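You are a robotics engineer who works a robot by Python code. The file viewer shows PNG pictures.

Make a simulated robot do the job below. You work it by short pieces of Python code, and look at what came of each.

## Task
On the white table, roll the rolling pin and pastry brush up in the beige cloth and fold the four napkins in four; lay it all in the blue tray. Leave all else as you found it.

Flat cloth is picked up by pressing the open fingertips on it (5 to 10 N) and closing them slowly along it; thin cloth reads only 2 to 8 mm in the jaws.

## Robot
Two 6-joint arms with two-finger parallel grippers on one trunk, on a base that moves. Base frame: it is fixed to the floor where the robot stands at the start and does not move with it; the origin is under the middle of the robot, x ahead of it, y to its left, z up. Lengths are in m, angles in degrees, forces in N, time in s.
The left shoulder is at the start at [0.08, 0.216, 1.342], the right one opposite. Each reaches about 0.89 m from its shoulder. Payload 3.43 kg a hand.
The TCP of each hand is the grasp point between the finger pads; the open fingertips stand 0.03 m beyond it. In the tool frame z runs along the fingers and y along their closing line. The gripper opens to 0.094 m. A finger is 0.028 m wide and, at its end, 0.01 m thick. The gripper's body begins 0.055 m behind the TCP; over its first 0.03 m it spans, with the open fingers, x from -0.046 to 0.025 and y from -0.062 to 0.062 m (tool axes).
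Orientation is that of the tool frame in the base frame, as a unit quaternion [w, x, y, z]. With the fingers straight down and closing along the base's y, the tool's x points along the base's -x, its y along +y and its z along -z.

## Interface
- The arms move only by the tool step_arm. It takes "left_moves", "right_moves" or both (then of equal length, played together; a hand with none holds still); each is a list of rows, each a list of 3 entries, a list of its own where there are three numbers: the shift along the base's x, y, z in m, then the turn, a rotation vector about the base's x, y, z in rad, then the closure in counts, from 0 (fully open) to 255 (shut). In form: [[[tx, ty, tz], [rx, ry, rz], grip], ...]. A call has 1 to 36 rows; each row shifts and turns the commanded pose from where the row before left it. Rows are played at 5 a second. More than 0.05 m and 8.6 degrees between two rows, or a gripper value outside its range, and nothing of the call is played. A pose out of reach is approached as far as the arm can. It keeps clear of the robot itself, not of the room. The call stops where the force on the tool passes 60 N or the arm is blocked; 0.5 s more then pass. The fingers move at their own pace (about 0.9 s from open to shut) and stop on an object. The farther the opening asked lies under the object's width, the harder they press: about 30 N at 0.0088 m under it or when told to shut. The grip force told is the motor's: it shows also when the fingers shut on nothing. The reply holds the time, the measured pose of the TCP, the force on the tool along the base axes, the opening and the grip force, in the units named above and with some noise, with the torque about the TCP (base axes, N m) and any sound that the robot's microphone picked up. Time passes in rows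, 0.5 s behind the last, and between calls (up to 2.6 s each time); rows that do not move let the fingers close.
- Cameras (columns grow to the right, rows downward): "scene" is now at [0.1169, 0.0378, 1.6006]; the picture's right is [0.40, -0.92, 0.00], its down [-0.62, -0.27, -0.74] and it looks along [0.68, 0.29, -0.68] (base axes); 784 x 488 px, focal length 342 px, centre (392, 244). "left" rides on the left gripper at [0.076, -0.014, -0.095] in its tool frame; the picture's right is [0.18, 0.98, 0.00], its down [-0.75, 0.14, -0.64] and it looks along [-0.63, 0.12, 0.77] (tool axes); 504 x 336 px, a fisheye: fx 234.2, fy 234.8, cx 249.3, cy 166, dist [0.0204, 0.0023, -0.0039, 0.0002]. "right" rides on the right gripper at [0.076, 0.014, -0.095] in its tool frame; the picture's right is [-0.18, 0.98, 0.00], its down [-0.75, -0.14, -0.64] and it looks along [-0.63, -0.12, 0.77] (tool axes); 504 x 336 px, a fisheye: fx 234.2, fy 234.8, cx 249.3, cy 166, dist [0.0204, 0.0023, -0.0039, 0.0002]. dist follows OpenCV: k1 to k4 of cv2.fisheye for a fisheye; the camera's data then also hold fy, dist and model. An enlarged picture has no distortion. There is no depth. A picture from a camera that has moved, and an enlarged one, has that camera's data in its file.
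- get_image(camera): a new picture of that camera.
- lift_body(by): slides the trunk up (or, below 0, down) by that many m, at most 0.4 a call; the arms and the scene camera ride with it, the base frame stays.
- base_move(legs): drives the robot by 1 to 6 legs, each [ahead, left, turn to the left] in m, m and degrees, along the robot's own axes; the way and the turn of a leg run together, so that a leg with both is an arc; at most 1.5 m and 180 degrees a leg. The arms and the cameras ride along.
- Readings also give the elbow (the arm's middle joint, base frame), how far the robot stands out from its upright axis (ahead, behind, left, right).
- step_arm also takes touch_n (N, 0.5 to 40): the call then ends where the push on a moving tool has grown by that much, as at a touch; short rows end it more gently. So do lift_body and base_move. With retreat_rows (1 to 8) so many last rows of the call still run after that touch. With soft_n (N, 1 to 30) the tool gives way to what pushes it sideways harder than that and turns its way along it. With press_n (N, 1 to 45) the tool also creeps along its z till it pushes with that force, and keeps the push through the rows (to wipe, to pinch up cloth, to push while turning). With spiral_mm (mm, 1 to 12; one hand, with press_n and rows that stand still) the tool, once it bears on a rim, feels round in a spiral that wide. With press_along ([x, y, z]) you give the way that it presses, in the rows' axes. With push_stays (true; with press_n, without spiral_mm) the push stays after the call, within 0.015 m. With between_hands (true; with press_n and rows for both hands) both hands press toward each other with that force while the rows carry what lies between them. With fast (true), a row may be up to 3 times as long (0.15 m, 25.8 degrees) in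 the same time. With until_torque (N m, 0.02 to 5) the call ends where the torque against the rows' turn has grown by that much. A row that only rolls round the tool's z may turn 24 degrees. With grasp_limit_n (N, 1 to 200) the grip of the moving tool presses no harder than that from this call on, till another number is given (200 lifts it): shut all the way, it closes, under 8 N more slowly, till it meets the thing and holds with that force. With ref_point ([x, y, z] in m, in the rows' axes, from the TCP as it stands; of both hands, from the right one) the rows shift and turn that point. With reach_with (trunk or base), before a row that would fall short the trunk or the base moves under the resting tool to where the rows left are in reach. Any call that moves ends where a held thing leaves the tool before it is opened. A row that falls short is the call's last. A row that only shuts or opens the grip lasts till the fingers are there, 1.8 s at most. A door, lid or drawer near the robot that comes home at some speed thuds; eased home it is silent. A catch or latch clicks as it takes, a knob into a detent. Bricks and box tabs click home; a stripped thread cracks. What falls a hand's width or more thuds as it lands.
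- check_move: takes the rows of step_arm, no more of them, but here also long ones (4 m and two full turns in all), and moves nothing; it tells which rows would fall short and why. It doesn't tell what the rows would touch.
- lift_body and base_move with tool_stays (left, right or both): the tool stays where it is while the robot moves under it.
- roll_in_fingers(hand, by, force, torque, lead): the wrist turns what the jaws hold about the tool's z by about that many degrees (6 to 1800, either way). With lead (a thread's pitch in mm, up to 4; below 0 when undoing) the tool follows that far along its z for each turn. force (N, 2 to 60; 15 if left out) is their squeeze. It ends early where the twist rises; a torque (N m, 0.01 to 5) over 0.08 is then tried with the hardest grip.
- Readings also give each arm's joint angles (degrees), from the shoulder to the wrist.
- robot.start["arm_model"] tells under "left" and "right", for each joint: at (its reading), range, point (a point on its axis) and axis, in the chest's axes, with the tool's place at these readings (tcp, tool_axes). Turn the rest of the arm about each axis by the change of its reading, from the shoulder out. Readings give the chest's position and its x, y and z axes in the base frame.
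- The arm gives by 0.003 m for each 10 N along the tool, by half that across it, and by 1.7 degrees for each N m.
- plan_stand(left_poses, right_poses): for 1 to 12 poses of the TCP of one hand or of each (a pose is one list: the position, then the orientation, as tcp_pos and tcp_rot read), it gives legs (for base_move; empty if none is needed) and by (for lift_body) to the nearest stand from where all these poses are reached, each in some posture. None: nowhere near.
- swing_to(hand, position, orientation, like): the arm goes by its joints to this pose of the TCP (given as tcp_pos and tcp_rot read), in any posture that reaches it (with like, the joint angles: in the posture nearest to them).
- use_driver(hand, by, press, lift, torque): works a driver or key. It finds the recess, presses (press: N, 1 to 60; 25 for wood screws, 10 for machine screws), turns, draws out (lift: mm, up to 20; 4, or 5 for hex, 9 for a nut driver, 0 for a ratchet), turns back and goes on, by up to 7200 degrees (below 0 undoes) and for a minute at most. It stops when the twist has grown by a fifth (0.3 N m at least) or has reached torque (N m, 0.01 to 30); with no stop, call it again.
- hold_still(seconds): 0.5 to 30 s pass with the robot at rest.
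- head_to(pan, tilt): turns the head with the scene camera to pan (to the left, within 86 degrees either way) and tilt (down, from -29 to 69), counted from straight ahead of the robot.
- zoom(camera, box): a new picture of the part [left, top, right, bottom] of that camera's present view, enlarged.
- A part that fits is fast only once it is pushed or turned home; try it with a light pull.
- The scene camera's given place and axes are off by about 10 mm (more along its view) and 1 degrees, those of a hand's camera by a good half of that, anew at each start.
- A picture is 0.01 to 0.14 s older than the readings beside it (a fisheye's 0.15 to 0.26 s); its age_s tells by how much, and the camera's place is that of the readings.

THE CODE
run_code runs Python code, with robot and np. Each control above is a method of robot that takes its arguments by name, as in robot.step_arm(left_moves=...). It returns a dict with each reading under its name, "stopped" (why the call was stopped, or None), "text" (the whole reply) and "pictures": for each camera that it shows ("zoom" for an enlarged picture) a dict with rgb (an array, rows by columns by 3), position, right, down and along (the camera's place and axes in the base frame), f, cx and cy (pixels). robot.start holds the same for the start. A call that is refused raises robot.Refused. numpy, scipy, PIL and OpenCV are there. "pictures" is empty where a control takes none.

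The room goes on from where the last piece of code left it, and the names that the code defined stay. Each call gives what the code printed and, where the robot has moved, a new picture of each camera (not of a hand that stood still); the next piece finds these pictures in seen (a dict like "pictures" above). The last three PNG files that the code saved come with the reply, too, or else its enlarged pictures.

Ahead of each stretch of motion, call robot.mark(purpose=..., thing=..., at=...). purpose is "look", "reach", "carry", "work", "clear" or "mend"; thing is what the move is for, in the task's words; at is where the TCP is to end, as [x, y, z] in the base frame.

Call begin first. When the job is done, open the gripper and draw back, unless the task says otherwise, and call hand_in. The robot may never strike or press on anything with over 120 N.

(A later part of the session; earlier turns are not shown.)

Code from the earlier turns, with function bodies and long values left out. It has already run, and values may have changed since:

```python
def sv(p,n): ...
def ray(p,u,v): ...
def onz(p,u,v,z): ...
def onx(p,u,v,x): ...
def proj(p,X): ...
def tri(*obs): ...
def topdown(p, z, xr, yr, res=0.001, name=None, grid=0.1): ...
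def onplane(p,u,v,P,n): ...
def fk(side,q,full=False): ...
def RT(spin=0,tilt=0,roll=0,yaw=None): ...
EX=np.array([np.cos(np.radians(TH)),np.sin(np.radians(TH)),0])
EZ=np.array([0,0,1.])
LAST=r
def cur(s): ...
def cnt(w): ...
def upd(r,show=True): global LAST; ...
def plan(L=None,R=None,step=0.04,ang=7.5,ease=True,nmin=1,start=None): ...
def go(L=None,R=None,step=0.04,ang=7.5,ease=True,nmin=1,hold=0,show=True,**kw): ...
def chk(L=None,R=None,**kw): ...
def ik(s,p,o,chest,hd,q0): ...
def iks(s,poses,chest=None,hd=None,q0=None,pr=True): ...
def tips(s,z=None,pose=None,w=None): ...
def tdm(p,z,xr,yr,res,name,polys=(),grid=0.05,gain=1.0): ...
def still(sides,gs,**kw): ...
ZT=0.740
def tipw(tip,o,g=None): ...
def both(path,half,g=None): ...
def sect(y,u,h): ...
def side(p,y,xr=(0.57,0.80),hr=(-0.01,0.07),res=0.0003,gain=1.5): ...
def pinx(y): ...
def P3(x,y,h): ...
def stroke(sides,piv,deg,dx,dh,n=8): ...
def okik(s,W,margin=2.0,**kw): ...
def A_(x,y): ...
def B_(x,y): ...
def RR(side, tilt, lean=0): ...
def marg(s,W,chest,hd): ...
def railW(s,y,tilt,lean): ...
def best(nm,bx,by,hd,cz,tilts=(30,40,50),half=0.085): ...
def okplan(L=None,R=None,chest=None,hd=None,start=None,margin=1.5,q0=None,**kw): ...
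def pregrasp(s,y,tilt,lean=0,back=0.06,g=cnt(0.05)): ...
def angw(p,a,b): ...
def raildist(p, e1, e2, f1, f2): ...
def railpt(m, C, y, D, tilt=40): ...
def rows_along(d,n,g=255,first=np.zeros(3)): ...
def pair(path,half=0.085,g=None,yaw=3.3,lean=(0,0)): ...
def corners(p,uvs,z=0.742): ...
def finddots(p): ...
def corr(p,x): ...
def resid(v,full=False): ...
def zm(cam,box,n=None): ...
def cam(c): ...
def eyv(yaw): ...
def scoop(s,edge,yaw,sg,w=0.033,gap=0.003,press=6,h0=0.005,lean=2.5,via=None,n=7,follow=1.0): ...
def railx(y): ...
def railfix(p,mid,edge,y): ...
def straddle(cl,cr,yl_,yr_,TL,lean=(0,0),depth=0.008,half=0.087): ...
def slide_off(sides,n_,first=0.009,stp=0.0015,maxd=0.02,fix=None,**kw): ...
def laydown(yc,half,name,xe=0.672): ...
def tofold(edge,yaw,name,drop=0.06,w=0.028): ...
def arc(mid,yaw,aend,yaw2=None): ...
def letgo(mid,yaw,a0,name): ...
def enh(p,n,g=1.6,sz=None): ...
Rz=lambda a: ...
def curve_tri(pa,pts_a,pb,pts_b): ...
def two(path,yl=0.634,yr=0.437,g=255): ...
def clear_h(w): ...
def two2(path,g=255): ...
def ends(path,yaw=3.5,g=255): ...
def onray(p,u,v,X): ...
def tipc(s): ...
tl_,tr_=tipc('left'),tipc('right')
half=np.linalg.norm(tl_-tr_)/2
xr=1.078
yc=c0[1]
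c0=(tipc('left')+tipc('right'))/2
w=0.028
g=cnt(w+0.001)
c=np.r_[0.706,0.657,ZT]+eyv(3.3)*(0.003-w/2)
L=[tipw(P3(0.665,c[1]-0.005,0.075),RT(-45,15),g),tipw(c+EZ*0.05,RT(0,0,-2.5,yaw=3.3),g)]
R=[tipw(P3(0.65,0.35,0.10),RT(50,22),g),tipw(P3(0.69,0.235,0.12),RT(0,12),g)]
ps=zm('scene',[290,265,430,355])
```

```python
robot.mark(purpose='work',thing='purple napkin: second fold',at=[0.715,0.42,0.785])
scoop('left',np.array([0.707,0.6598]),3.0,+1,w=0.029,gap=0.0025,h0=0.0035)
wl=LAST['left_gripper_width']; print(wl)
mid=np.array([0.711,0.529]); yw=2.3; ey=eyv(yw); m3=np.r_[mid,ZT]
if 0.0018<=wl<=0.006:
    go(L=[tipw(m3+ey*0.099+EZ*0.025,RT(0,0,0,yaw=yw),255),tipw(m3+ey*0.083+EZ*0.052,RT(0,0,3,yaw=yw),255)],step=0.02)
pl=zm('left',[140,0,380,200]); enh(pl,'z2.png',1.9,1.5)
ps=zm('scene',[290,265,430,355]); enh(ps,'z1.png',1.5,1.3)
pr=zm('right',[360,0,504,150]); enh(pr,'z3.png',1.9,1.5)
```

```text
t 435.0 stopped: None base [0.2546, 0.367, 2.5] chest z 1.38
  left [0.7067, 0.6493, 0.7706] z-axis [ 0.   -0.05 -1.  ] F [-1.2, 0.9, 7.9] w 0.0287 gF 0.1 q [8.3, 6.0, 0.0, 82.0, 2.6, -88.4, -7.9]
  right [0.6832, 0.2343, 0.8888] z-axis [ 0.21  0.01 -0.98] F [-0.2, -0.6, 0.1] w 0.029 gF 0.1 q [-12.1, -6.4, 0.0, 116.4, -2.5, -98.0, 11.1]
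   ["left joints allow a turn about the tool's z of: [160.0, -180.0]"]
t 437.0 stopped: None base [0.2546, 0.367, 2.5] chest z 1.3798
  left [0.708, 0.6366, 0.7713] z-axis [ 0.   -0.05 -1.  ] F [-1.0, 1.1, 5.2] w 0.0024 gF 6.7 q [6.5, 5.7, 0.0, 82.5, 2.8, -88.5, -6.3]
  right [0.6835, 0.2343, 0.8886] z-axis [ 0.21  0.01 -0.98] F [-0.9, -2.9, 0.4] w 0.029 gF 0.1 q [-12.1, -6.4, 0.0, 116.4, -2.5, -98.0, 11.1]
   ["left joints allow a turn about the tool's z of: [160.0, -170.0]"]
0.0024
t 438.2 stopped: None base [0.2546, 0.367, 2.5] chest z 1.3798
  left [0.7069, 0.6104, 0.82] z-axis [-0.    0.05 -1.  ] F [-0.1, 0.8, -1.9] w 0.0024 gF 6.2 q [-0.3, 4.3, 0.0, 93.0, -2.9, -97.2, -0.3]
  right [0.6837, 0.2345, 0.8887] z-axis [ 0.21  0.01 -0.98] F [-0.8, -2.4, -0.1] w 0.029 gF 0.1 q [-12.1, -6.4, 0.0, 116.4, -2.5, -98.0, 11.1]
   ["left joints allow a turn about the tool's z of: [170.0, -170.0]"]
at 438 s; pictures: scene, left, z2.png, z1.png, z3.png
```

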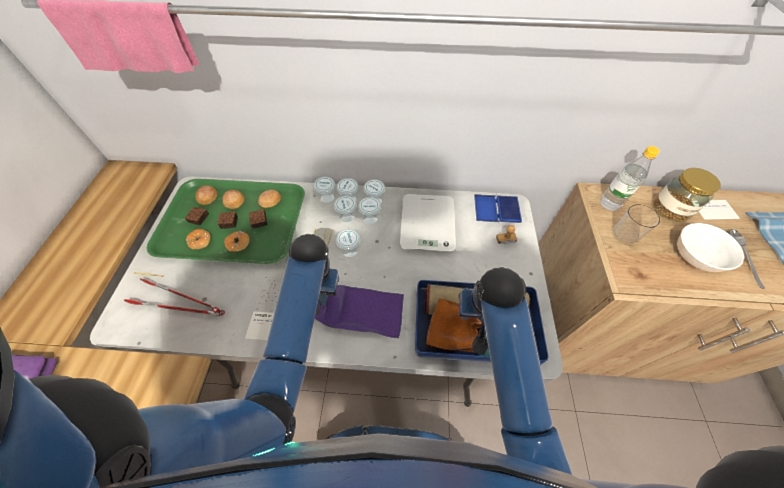

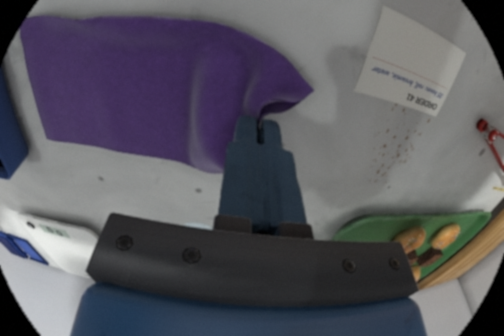

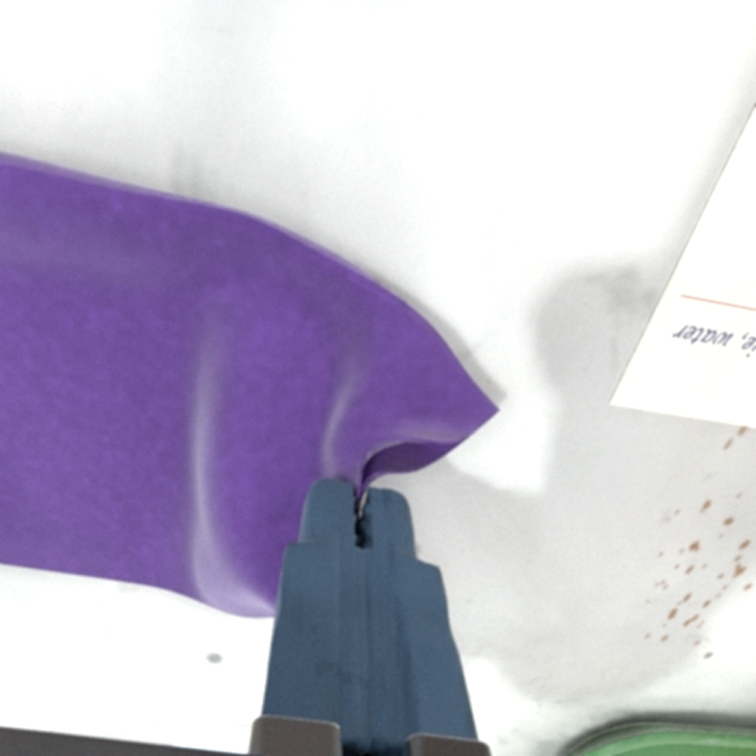

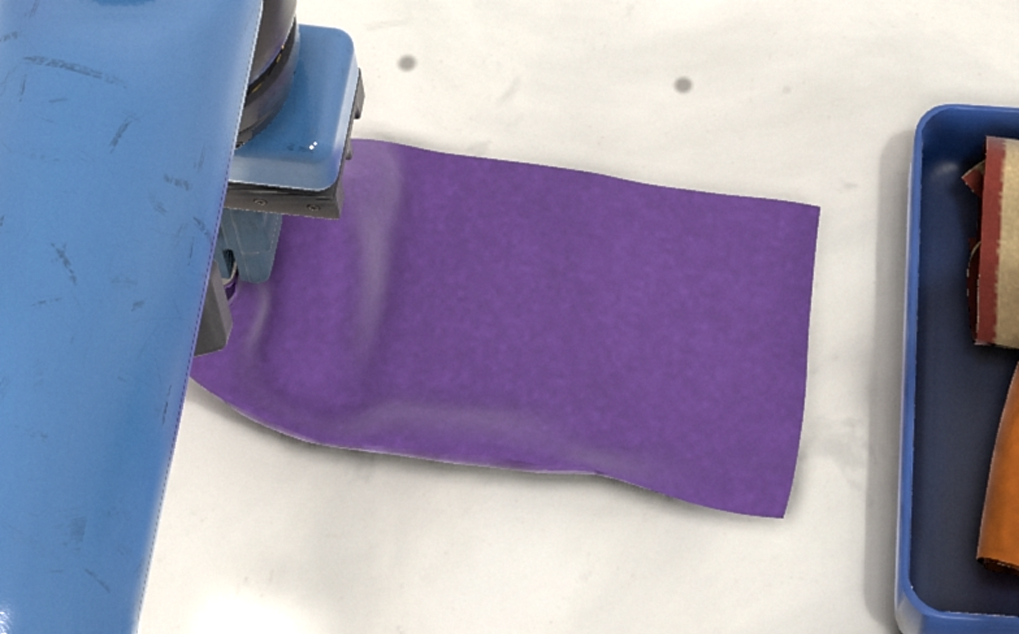

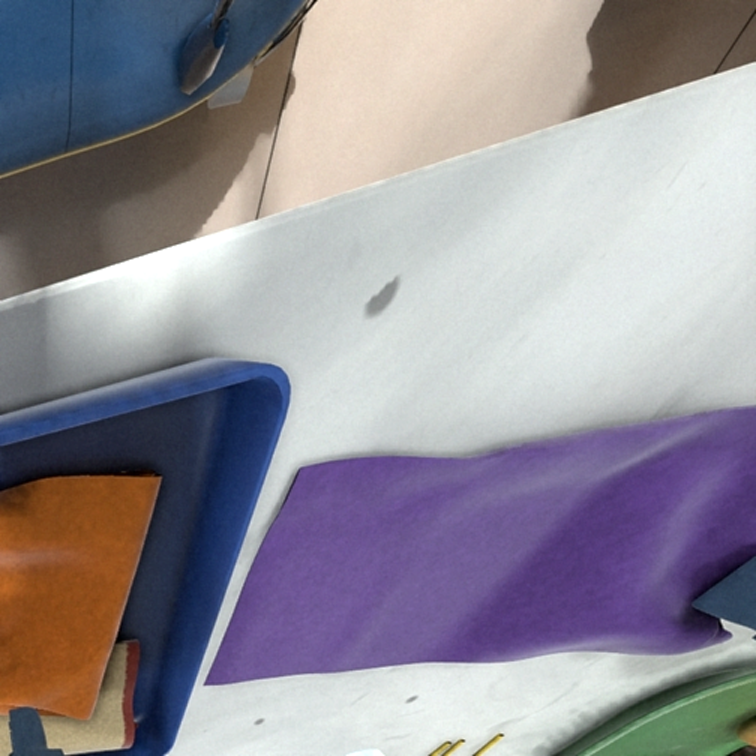

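```python
arc(mid,yw,-0.103)
pl=zm('left',[140,0,380,200]); enh(pl,'z2.png',1.9,1.5)
pr=zm('right',[360,0,504,150]); enh(pr,'z3.png',1.9,1.5)
tdm(cam('left'),ZT+0.004,(0.62,0.80),(0.37,0.56),0.0003,'td2.png',gain=1.8)
```

```text
left rows 13 min margin 9.0 at row 6 [0.712 0.514 0.86 ] [ -18.    8.   95.  -11. -106.   15.] max joint step 6
t 441.2 stopped: None base [0.2546, 0.367, 2.5] chest z 1.3798
  left [0.7158, 0.4158, 0.7828] z-axis [-0.01  0.34 -0.94] F [-0.6, -0.2, 1.7] w 0.0024 gF 6.5 q [-33.8, 18.7, 0.0, 64.8, -16.8, -94.8, 33.8]
  right [0.6837, 0.2343, 0.8886] z-axis [ 0.21  0.01 -0.98] F [-0.7, -2.4, -0.1] w 0.029 gF 0.0 q [-12.1, -6.4, 0.0, 116.4, -2.5, -98.0, 11.1]
   ["left joints allow a turn about the tool's z of: [200.0, -130.0]"]
at 441 s; pictures: scene, left, z2.png, z3.png, td2.png
```

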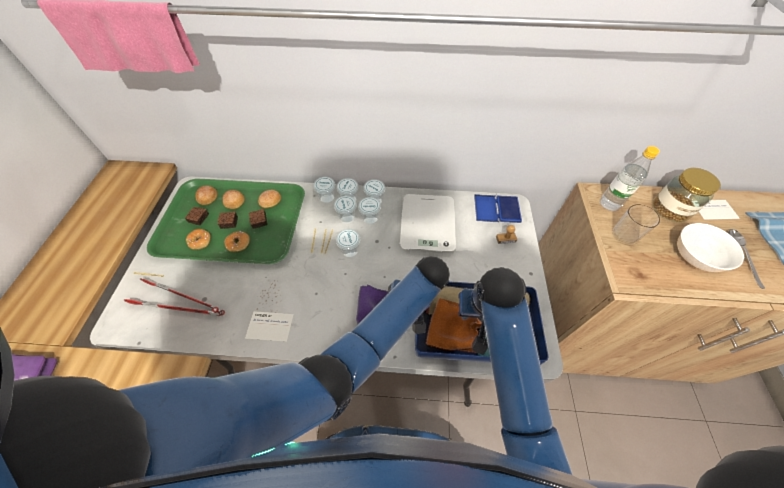

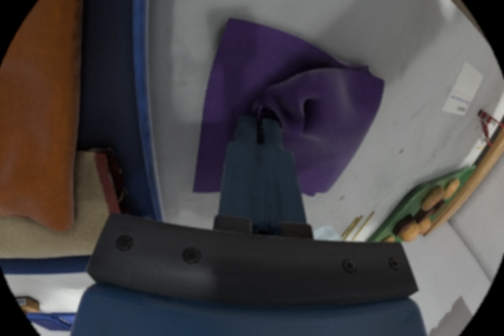

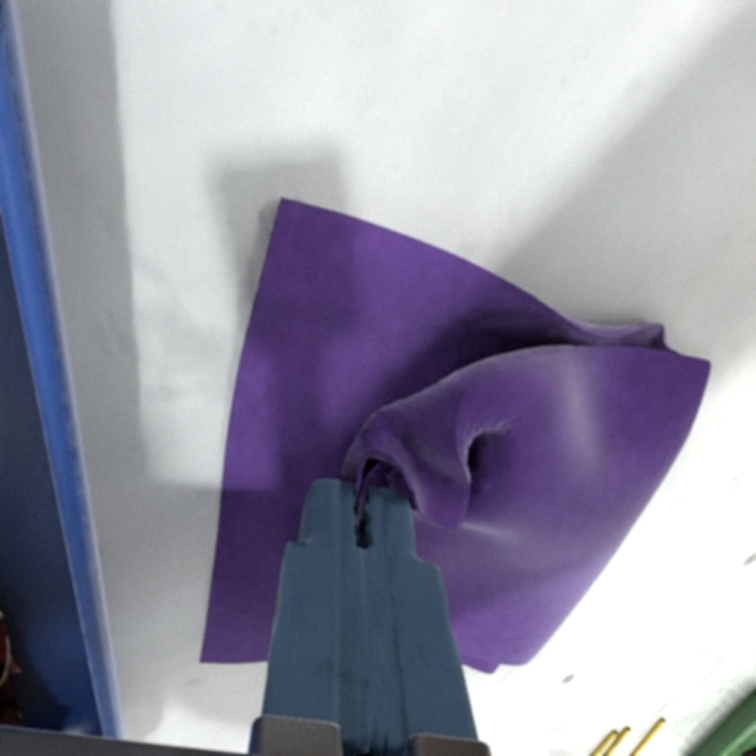

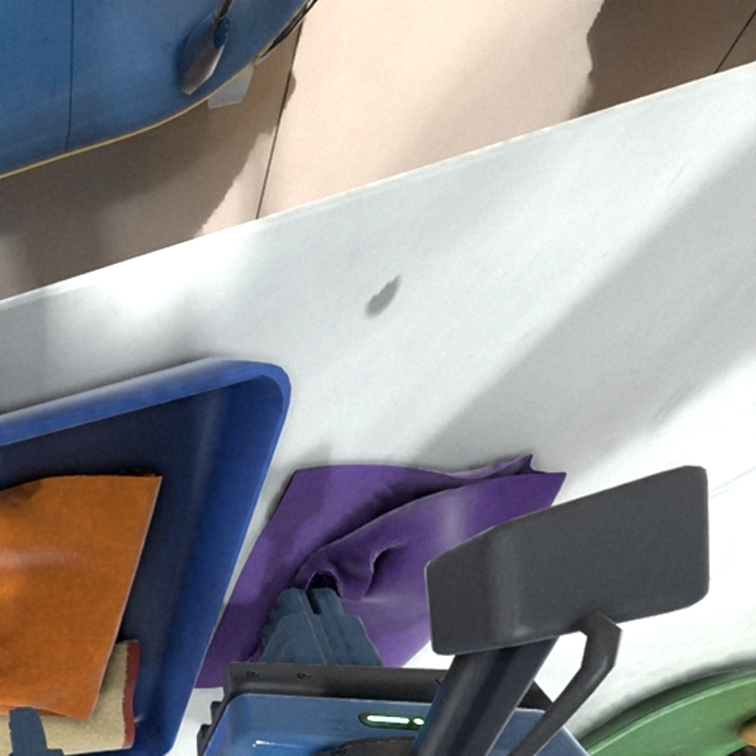

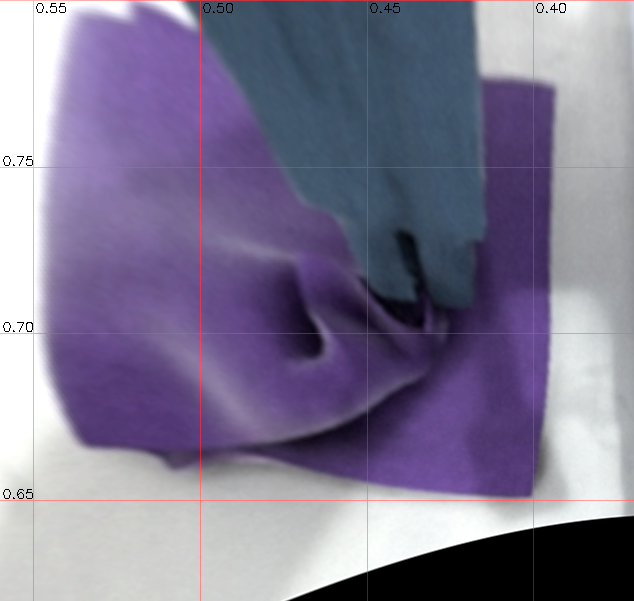

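```python
a0=-0.103; g=cnt(0.016)
robot.mark(purpose='clear',thing='purple napkin',at=[0.73,0.50,0.85])
still(['left'],[g])
L=[tipw(m3+ey*a+EZ*h+EX*dx,RT(0,0,ro,yaw=yw),g) for a,h,ro,dx in [(a0-0.016,0.015,16,-0.003),(a0-0.029,0.019,10,-0.008)]]
L2=[tipw(m3+ey*(a0-0.024)+EZ*0.06,RT(0,3,4),g),tipw(P3(0.725,0.50,0.085),RT(-10,2,-5),g)]
assert okplan(L+L2,None)
go(L=L,step=0.01,show=False); go(L=L2,hold=1)
pl=zm('left',[100,0,340,200]); enh(pl,'z2.png',1.9,1.5)
pr=zm('right',[370,0,504,130]); enh(pr,'z3.png',1.9,1.5)
ps=zm('scene',[320,265,440,345]); enh(ps,'z1.png',1.5,1.3)
```

```text
t 442.0 stopped: None base [0.2546, 0.367, 2.5] chest z 1.3798
  left [0.7159, 0.4158, 0.7833] z-axis [-0.01  0.34 -0.94] F [-0.8, 0.0, 0.9] w 0.0164 gF 0.1 q [-33.8, 18.6, 0.0, 65.0, -16.8, -94.8, 33.7]
  right [0.6836, 0.2344, 0.8886] z-axis [ 0.21  0.01 -0.98] F [-0.8, -2.5, -0.1] w 0.029 gF 0.0 q [-12.1, -6.4, 0.0, 116.4, -2.5, -98.0, 11.1]
   ["left joints allow a turn about the tool's z of: [200.0, -130.0]"]
   left rows 7 min margin 15.2 at row 7 [0.724 0.503 0.855] [ -12.    7.   96.    5. -100.    3.] max joint step 10
t 444.8 stopped: None base [0.2546, 0.367, 2.5] chest z 1.3798
  left [0.7245, 0.5023, 0.8554] z-axis [ 0.03 -0.09 -1.  ] F [0.1, 0.9, -0.9] w 0.0164 gF 0.0 q [-11.8, 7.1, 0.0, 95.8, 4.8, -100.1, 3.4]
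  right [0.6836, 0.234, 0.8885] z-axis [ 0.21  0.01 -0.98] F [1.1, -1.4, -0.2] w 0.029 gF 0.1 q [-12.1, -6.4, 0.0, 116.4, -2.5, -98.0, 11.1]
   ["left joints allow a turn about the tool's z of: [170.0, -160.0]"]
at 445 s; pictures: scene, left, z2.png, z3.png, z1.png
```

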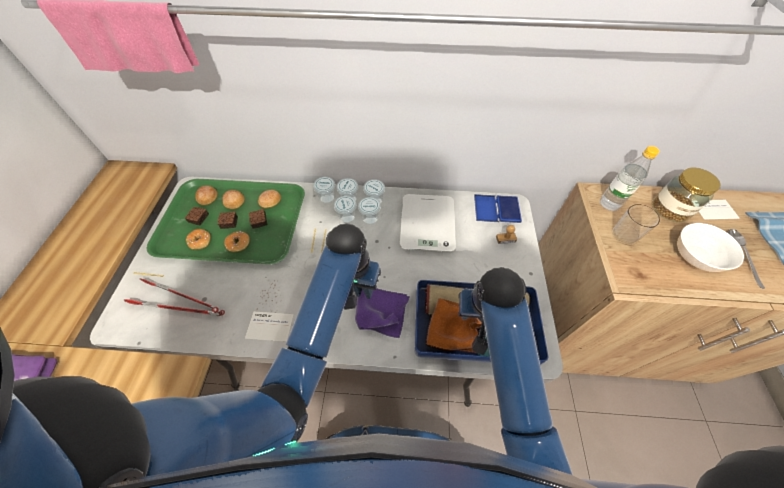

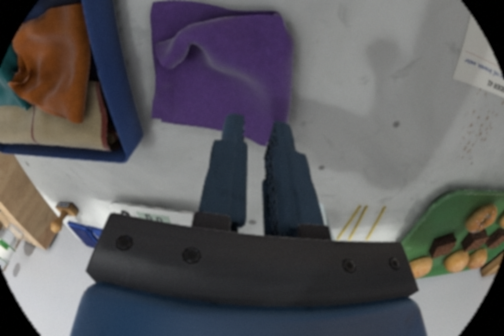

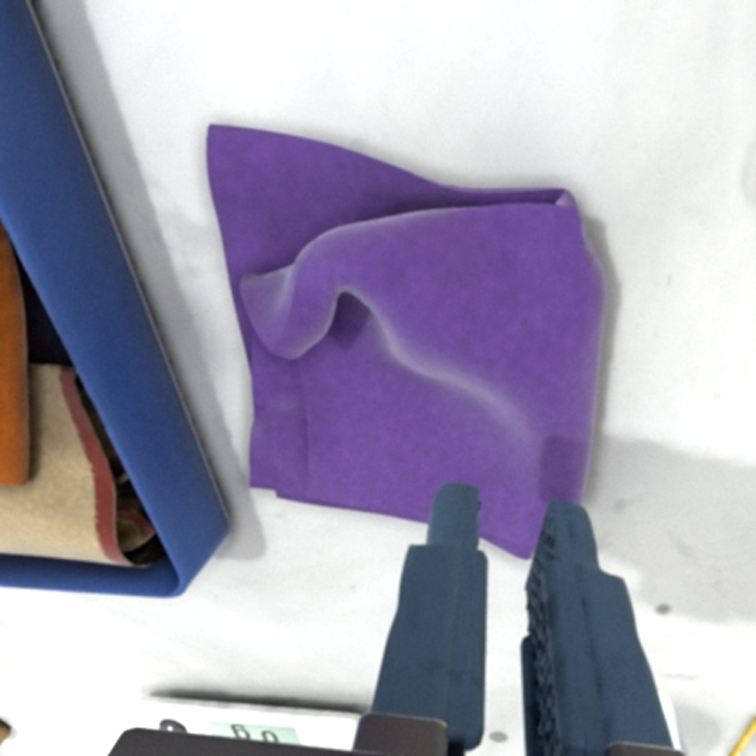

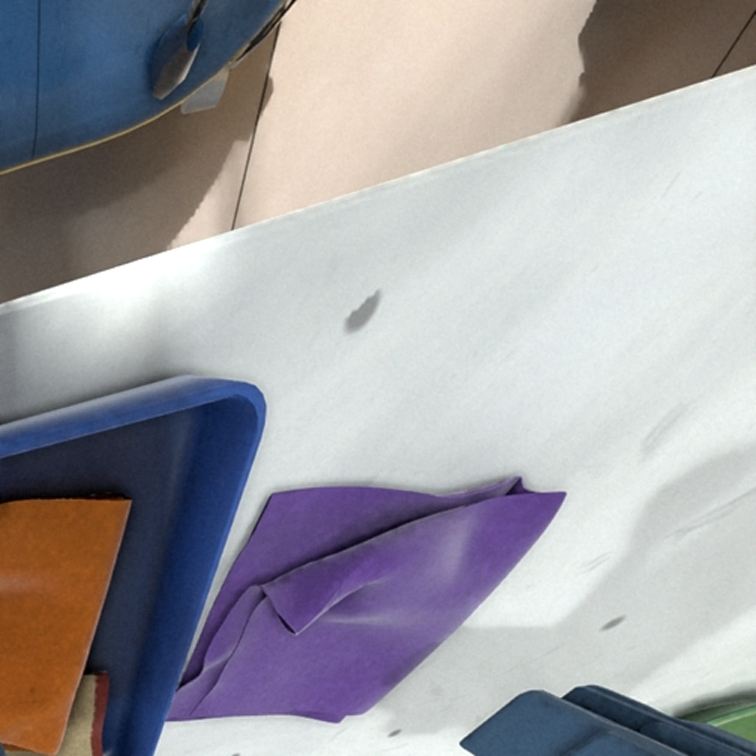

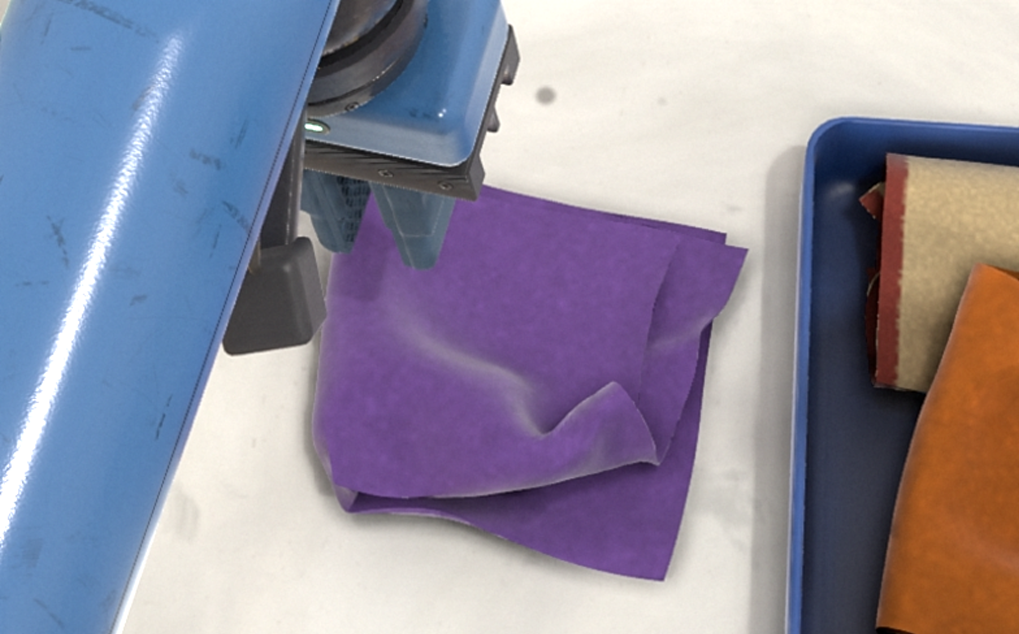

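```python
X,e=tri((ps,613/1.3,383/1.3),(pl,293/1.5,357/1.5),(pr,296/1.5,633/1.5)); print(X,e)
X2,e=tri((ps,657/1.3,463/1.3),(pl,243/1.5,280/1.5),(pr,260/1.5,586/1.5)); print(X2,e)
robot.mark(purpose='work',thing='purple napkin: stroke its curled corner flat',at=[0.65,0.42,0.782])
g=cnt(0.008); yk=X[1]
L=[tipw(P3(X[0]+0.035,yk+0.015,0.04),RT(0,0,0),g),tipw(P3(X[0]+0.024,yk+0.003,0.0125),RT(0,0,0),g),tipw(P3(X[0]-0.015,yk-0.001,0.0125),RT(0,3,0),g),tipw(P3(0.652,yk-0.008,0.0135),RT(0,5,0),g)]
L2=[tipw(P3(0.645,yk+0.005,0.06),RT(-5,8,0),g),tipw(P3(0.68,0.55,0.10),RT(-30,10,0),cnt(0.02)),tipw(P3(0.74,0.71,0.13),RT(-60,14,0),cnt(0.03))]
assert okplan(L+L2,None)
go(L=L,step=0.014,show=False)
robot.mark(purpose='clear',thing='purple napkin',at=[0.73,0.71,0.90])
go(L=L2)
ps=zm('scene',[320,265,440,345]); enh(ps,'z1.png',1.5,1.3)
tdm(ps,ZT+0.005,(0.62,0.82),(0.37,0.57),0.0003,'td.png',gain=1.5)
pr=zm('right',[370,0,504,130]); enh(pr,'z3.png',1.9,1.5)
```

```text
[0.7053 0.424  0.7679] [0.0007 0.0005 0.0004]
[0.6867 0.4057 0.752 ] [0.0009 0.0015 0.0006]
   left rows 15 min margin 16.5 at row 1 [0.733 0.482 0.847] [-15.   9.  92.   3. -99.   9.] max joint step 15
t 450.9 stopped: None base [0.2546, 0.367, 2.5] chest z 1.3798
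  left [0.7317, 0.7095, 0.8991] z-axis [ 0.25  0.01 -0.97] F [-0.2, 0.2, -0.3] w 0.0283 gF 0.0 q [16.3, 4.9, 0.0, 105.5, 3.9, -96.5, -75.2]
  right [0.6834, 0.2343, 0.8887] z-axis [ 0.21  0.01 -0.98] F [1.3, -1.4, -0.2] w 0.029 gF 0.1 q [-12.1, -6.4, 0.0, 116.4, -2.5, -98.0, 11.1]
   ["left joints allow a turn about the tool's z of: [90.0, -240.0]"]
at 451 s; pictures: scene, left, z1.png, td.png, z3.png
```

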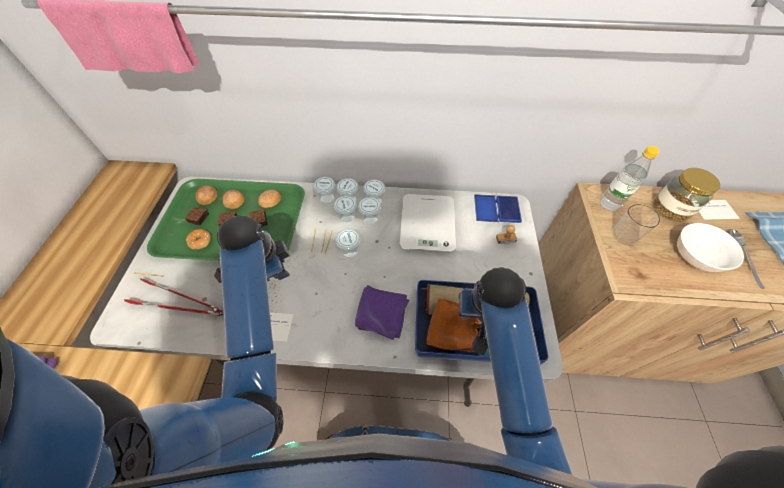

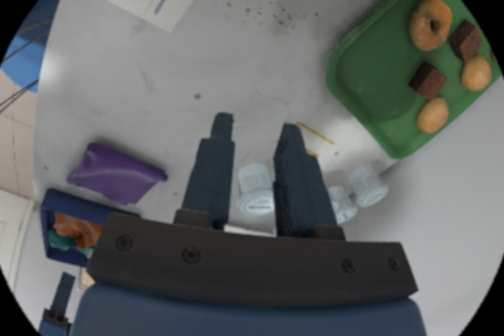

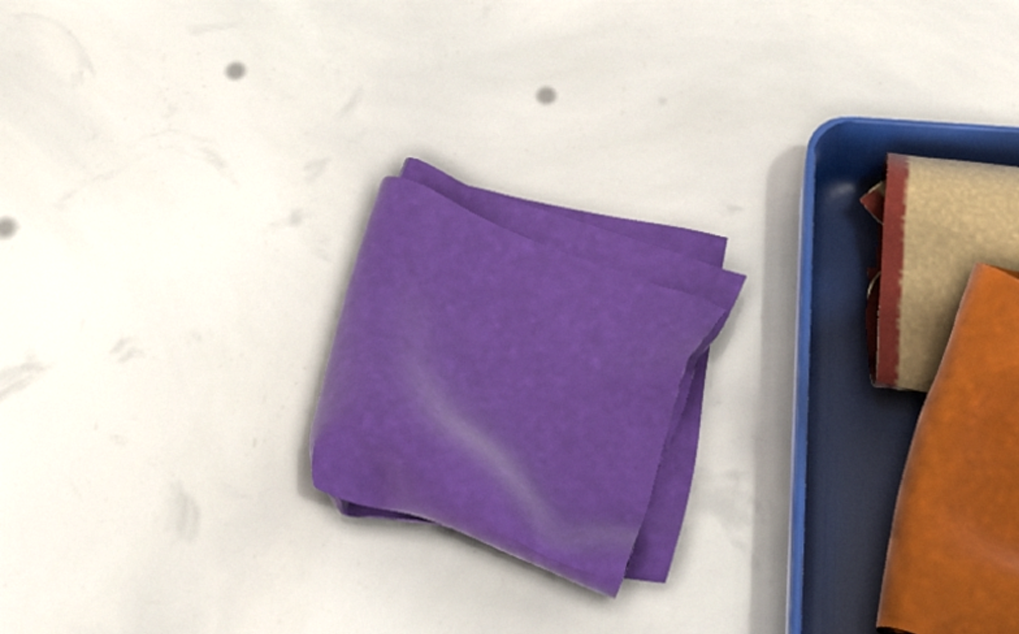

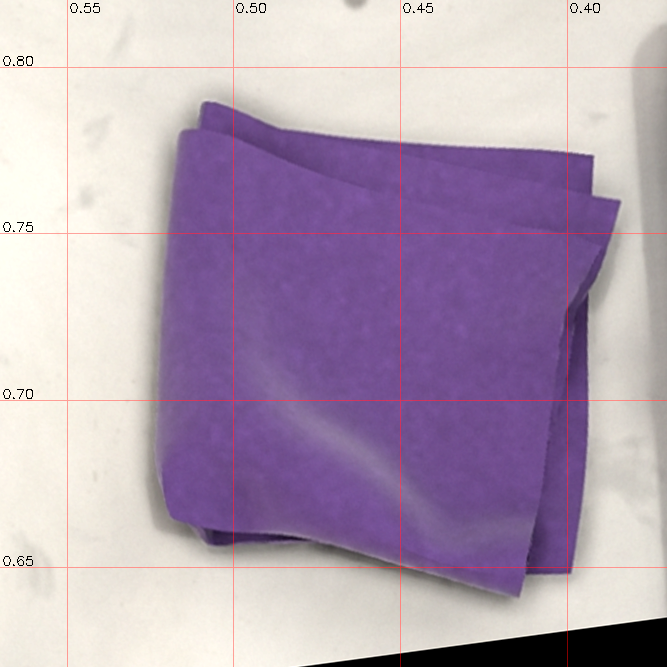

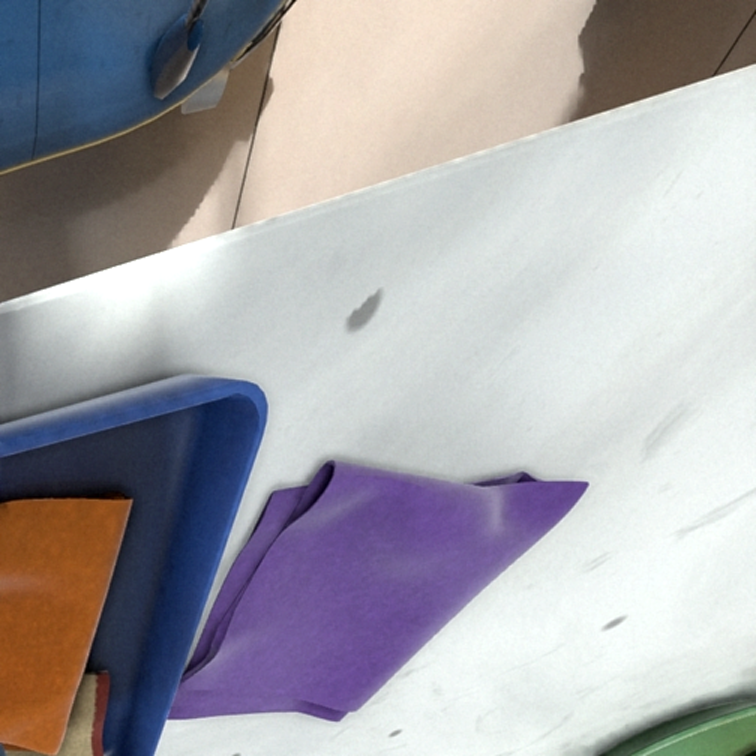

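```python
fm=np.array([0.717,0.521]); yw=-2.5; w=0.031; g=cnt(w+0.001)
c=np.r_[fm,ZT]+eyv(yw)*(0.004-w/2)
R=[tipw(P3(0.70,0.42,0.095),RT(0,6,0),g),tipw(c+EZ*0.04,RT(0,0,-2.5,yaw=yw),g)]
robot.mark(purpose='reach',thing='purple napkin, folded: its fold',at=[c[0],c[1],0.771])
assert okplan(None,R)
go(R=R,show=False)
scoop('right',fm,yw,+1,w=w,gap=0.004)
still(['right'],[255,255])
pr=zm('right',[160,10,340,190]); enh(pr,'z3.png',2.1,1.6)
pl=zm('left',[40,110,190,230]); enh(pl,'z2.png',2.1,1.5)
```

```text
right rows 9 min margin 14.7 at row 3 [0.688 0.33  0.882] [ -27.    1.  107.   -4. -100.   25.] max joint step 14
t 455.6 stopped: None base [0.2546, 0.367, 2.5] chest z 1.3799
  left [0.7321, 0.7093, 0.8994] z-axis [ 0.25  0.01 -0.97] F [-0.3, 0.7, -0.1] w 0.0283 gF 0.0 q [16.2, 5.0, 0.0, 105.4, 3.9, -96.5, -75.1]
  right [0.7164, 0.5101, 0.7709] z-axis [ 0.   -0.04 -1.  ] F [-1.3, -1.4, 5.1] w 0.0322 gF 0.5 q [-41.7, 32.3, 0.0, 42.8, -1.8, -76.6, 47.0]
   ["right joints allow a turn about the tool's z of: [120.0, -220.0]"]
t 457.6 stopped: None base [0.2546, 0.367, 2.5] chest z 1.3798
  left [0.7318, 0.7092, 0.8994] z-axis [ 0.25  0.01 -0.97] F [-0.7, 1.3, -0.6] w 0.0283 gF 0.0 q [16.2, 4.9, 0.0, 105.5, 3.9, -96.5, -75.1]
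  right [0.7159, 0.4975, 0.7713] z-axis [-0.   -0.04 -1.  ] F [0.7, 0.5, 6.1] w 0.0101 gF 29.8 q [-40.7, 29.8, 0.0, 47.1, -1.6, -78.6, 45.8]
   ["right joints allow a turn about the tool's z of: [120.0, -210.0]"]
t 458.0 stopped: None base [0.2546, 0.367, 2.5] chest z 1.3798
  left [0.7319, 0.7093, 0.8993] z-axis [ 0.25  0.01 -0.97] F [-0.7, 1.3, -0.6] w 0.0283 gF 0.0 q [16.2, 4.9, 0.0, 105.5, 3.9, -96.5, -75.1]
  right [0.7159, 0.4976, 0.7713] z-axis [-0.   -0.04 -1.  ] F [0.3, 0.0, 6.1] w 0.0101 gF 29.7 q [-40.7, 29.8, 0.0, 47.2, -1.6, -78.6, 45.8]
   ["right joints allow a turn about the tool's z of: [120.0, -210.0]"]
at 458 s; pictures: scene, right, z3.png, z2.png
```

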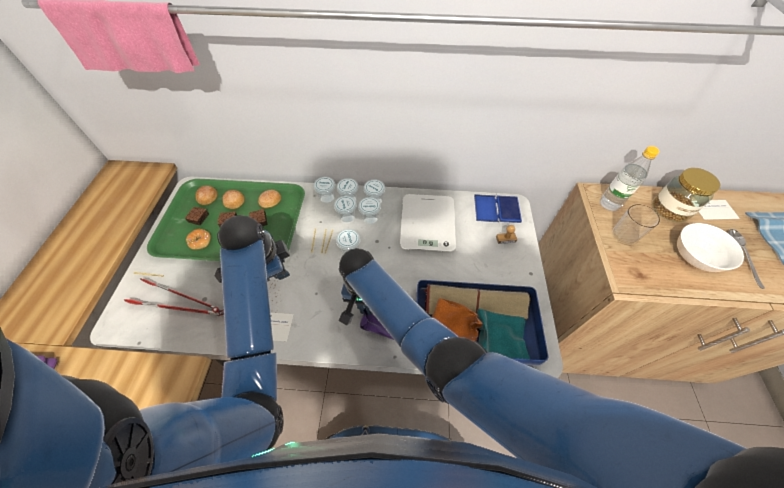

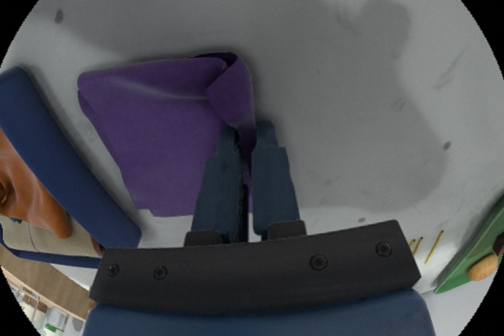

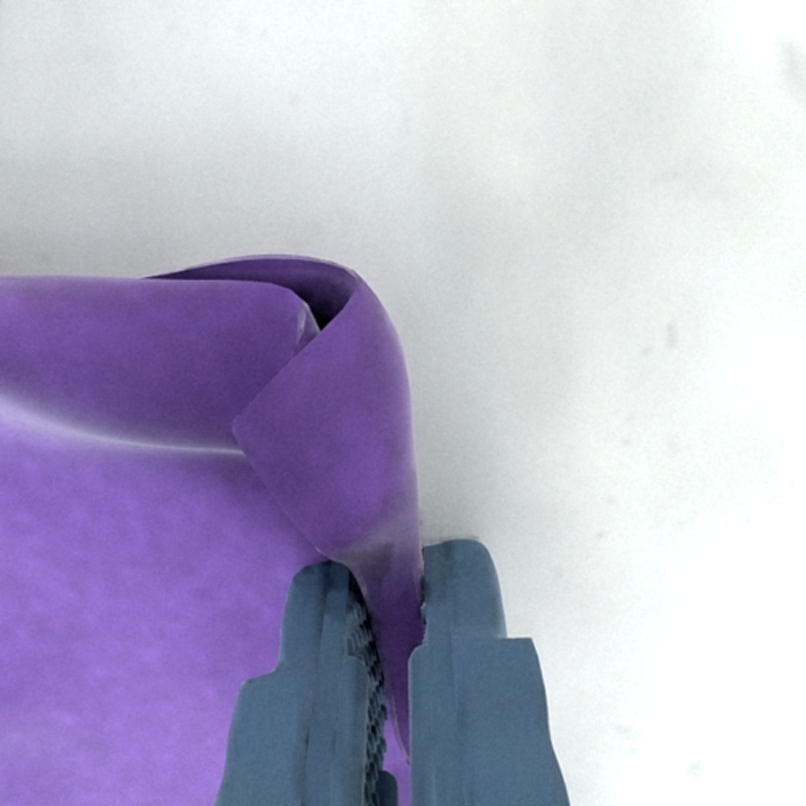

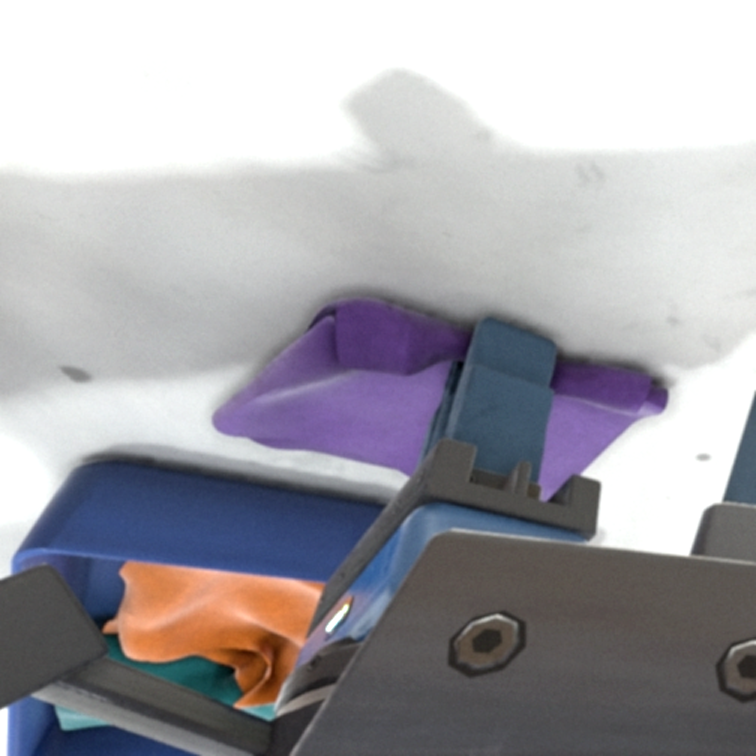

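```python
robot.mark(purpose='carry',thing='purple napkin, folded',at=[0.69,0.19,0.80])
R=[tipw(P3(0.716,0.494,0.02),RT(0,1,-3,yaw=-2),255),tipw(P3(0.716,0.486,0.045),RT(0,2,-3,yaw=-2),255)]
go(R=R,step=0.012,hold=2)
pr=zm('right',[150,10,350,210]); enh(pr,'z3.png',2.1,1.6)
pl=zm('left',[50,120,190,240]); enh(pl,'z2.png',2.1,1.6)
```

```text
t 459.5 stopped: None base [0.2546, 0.367, 2.5] chest z 1.3798
  left [0.7321, 0.7094, 0.8992] z-axis [ 0.25  0.01 -0.97] F [-0.7, 1.0, -1.4] w 0.0283 gF 0.0 q [16.2, 4.9, 0.0, 105.5, 3.9, -96.6, -75.1]
  right [0.7142, 0.4862, 0.8127] z-axis [ 0.03 -0.05 -1.  ] F [0.3, 0.0, -0.5] w 0.0098 gF 29.2 q [-40.5, 24.5, 0.0, 63.5, -3.2, -88.6, 45.4]
   ["right joints allow a turn about the tool's z of: [120.0, -210.0]"]
at 460 s; pictures: scene, right, z3.png, z2.png
```

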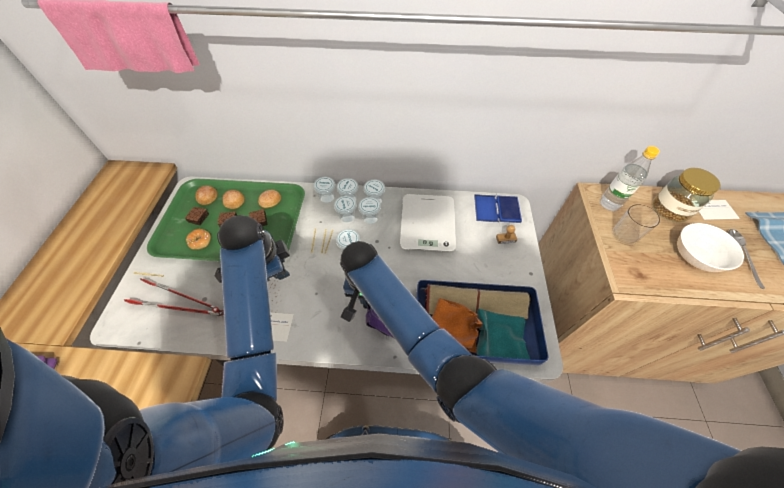

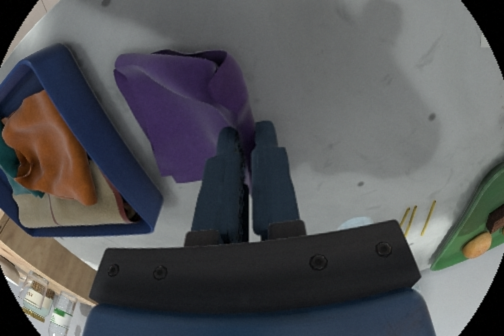

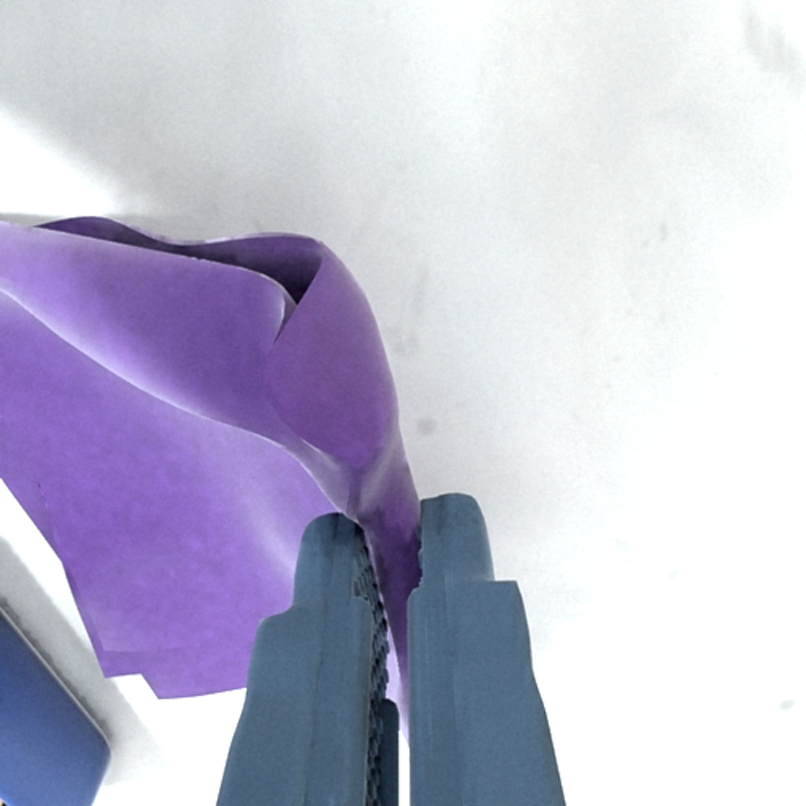

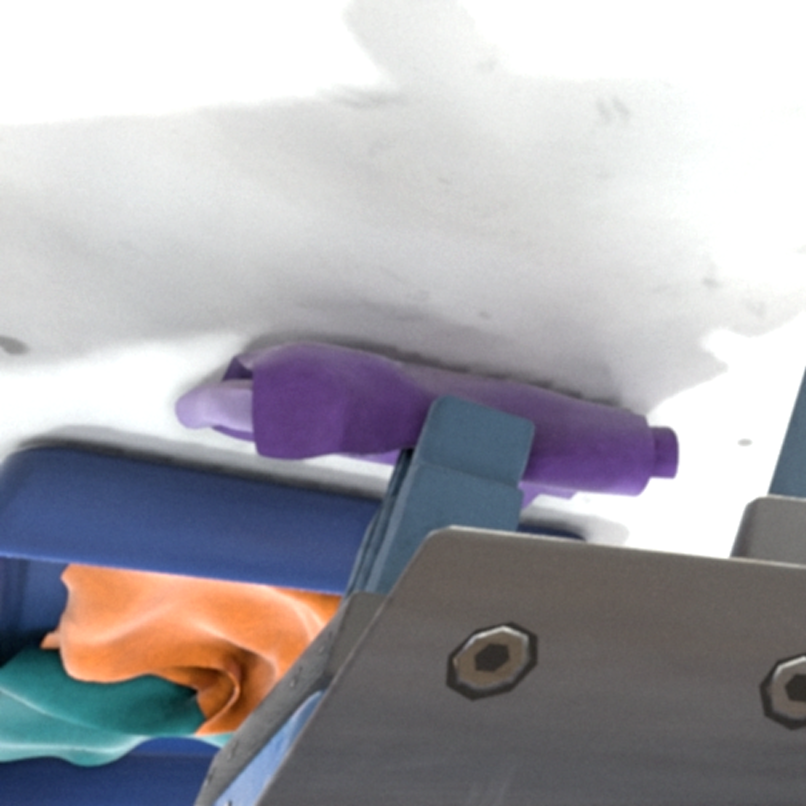

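```python
R=[tipw(P3(0.715,0.474,0.072),RT(0,3,-3,yaw=-1),255),tipw(P3(0.714,0.462,0.095),RT(0,4,-3,yaw=0),255)]
go(R=R,step=0.012,hold=3)
pr=zm('right',[150,10,350,210]); enh(pr,'z3.png',2.1,1.6)
pl=zm('left',[50,135,190,255]); enh(pl,'z2.png',2.1,1.6)
ps=zm('scene',[335,275,425,345]); enh(ps,'z1.png',1.6,1.2)
```

```text
t 461.4 stopped: None base [0.2546, 0.367, 2.5] chest z 1.3798
  left [0.7322, 0.7094, 0.8991] z-axis [ 0.25  0.01 -0.97] F [-0.6, 1.0, -1.4] w 0.0283 gF 0.2 q [16.2, 4.9, 0.0, 105.5, 3.9, -96.6, -75.1]
  right [0.713, 0.4636, 0.865] z-axis [ 0.07 -0.06 -1.  ] F [-0.1, -0.2, 0.5] w 0.0098 gF 28.6 q [-39.5, 20.3, 0.0, 79.3, -5.2, -98.9, 41.3]
   ["right joints allow a turn about the tool's z of: [130.0, -210.0]"]
at 461 s; pictures: scene, right, z3.png, z2.png, z1.png
```

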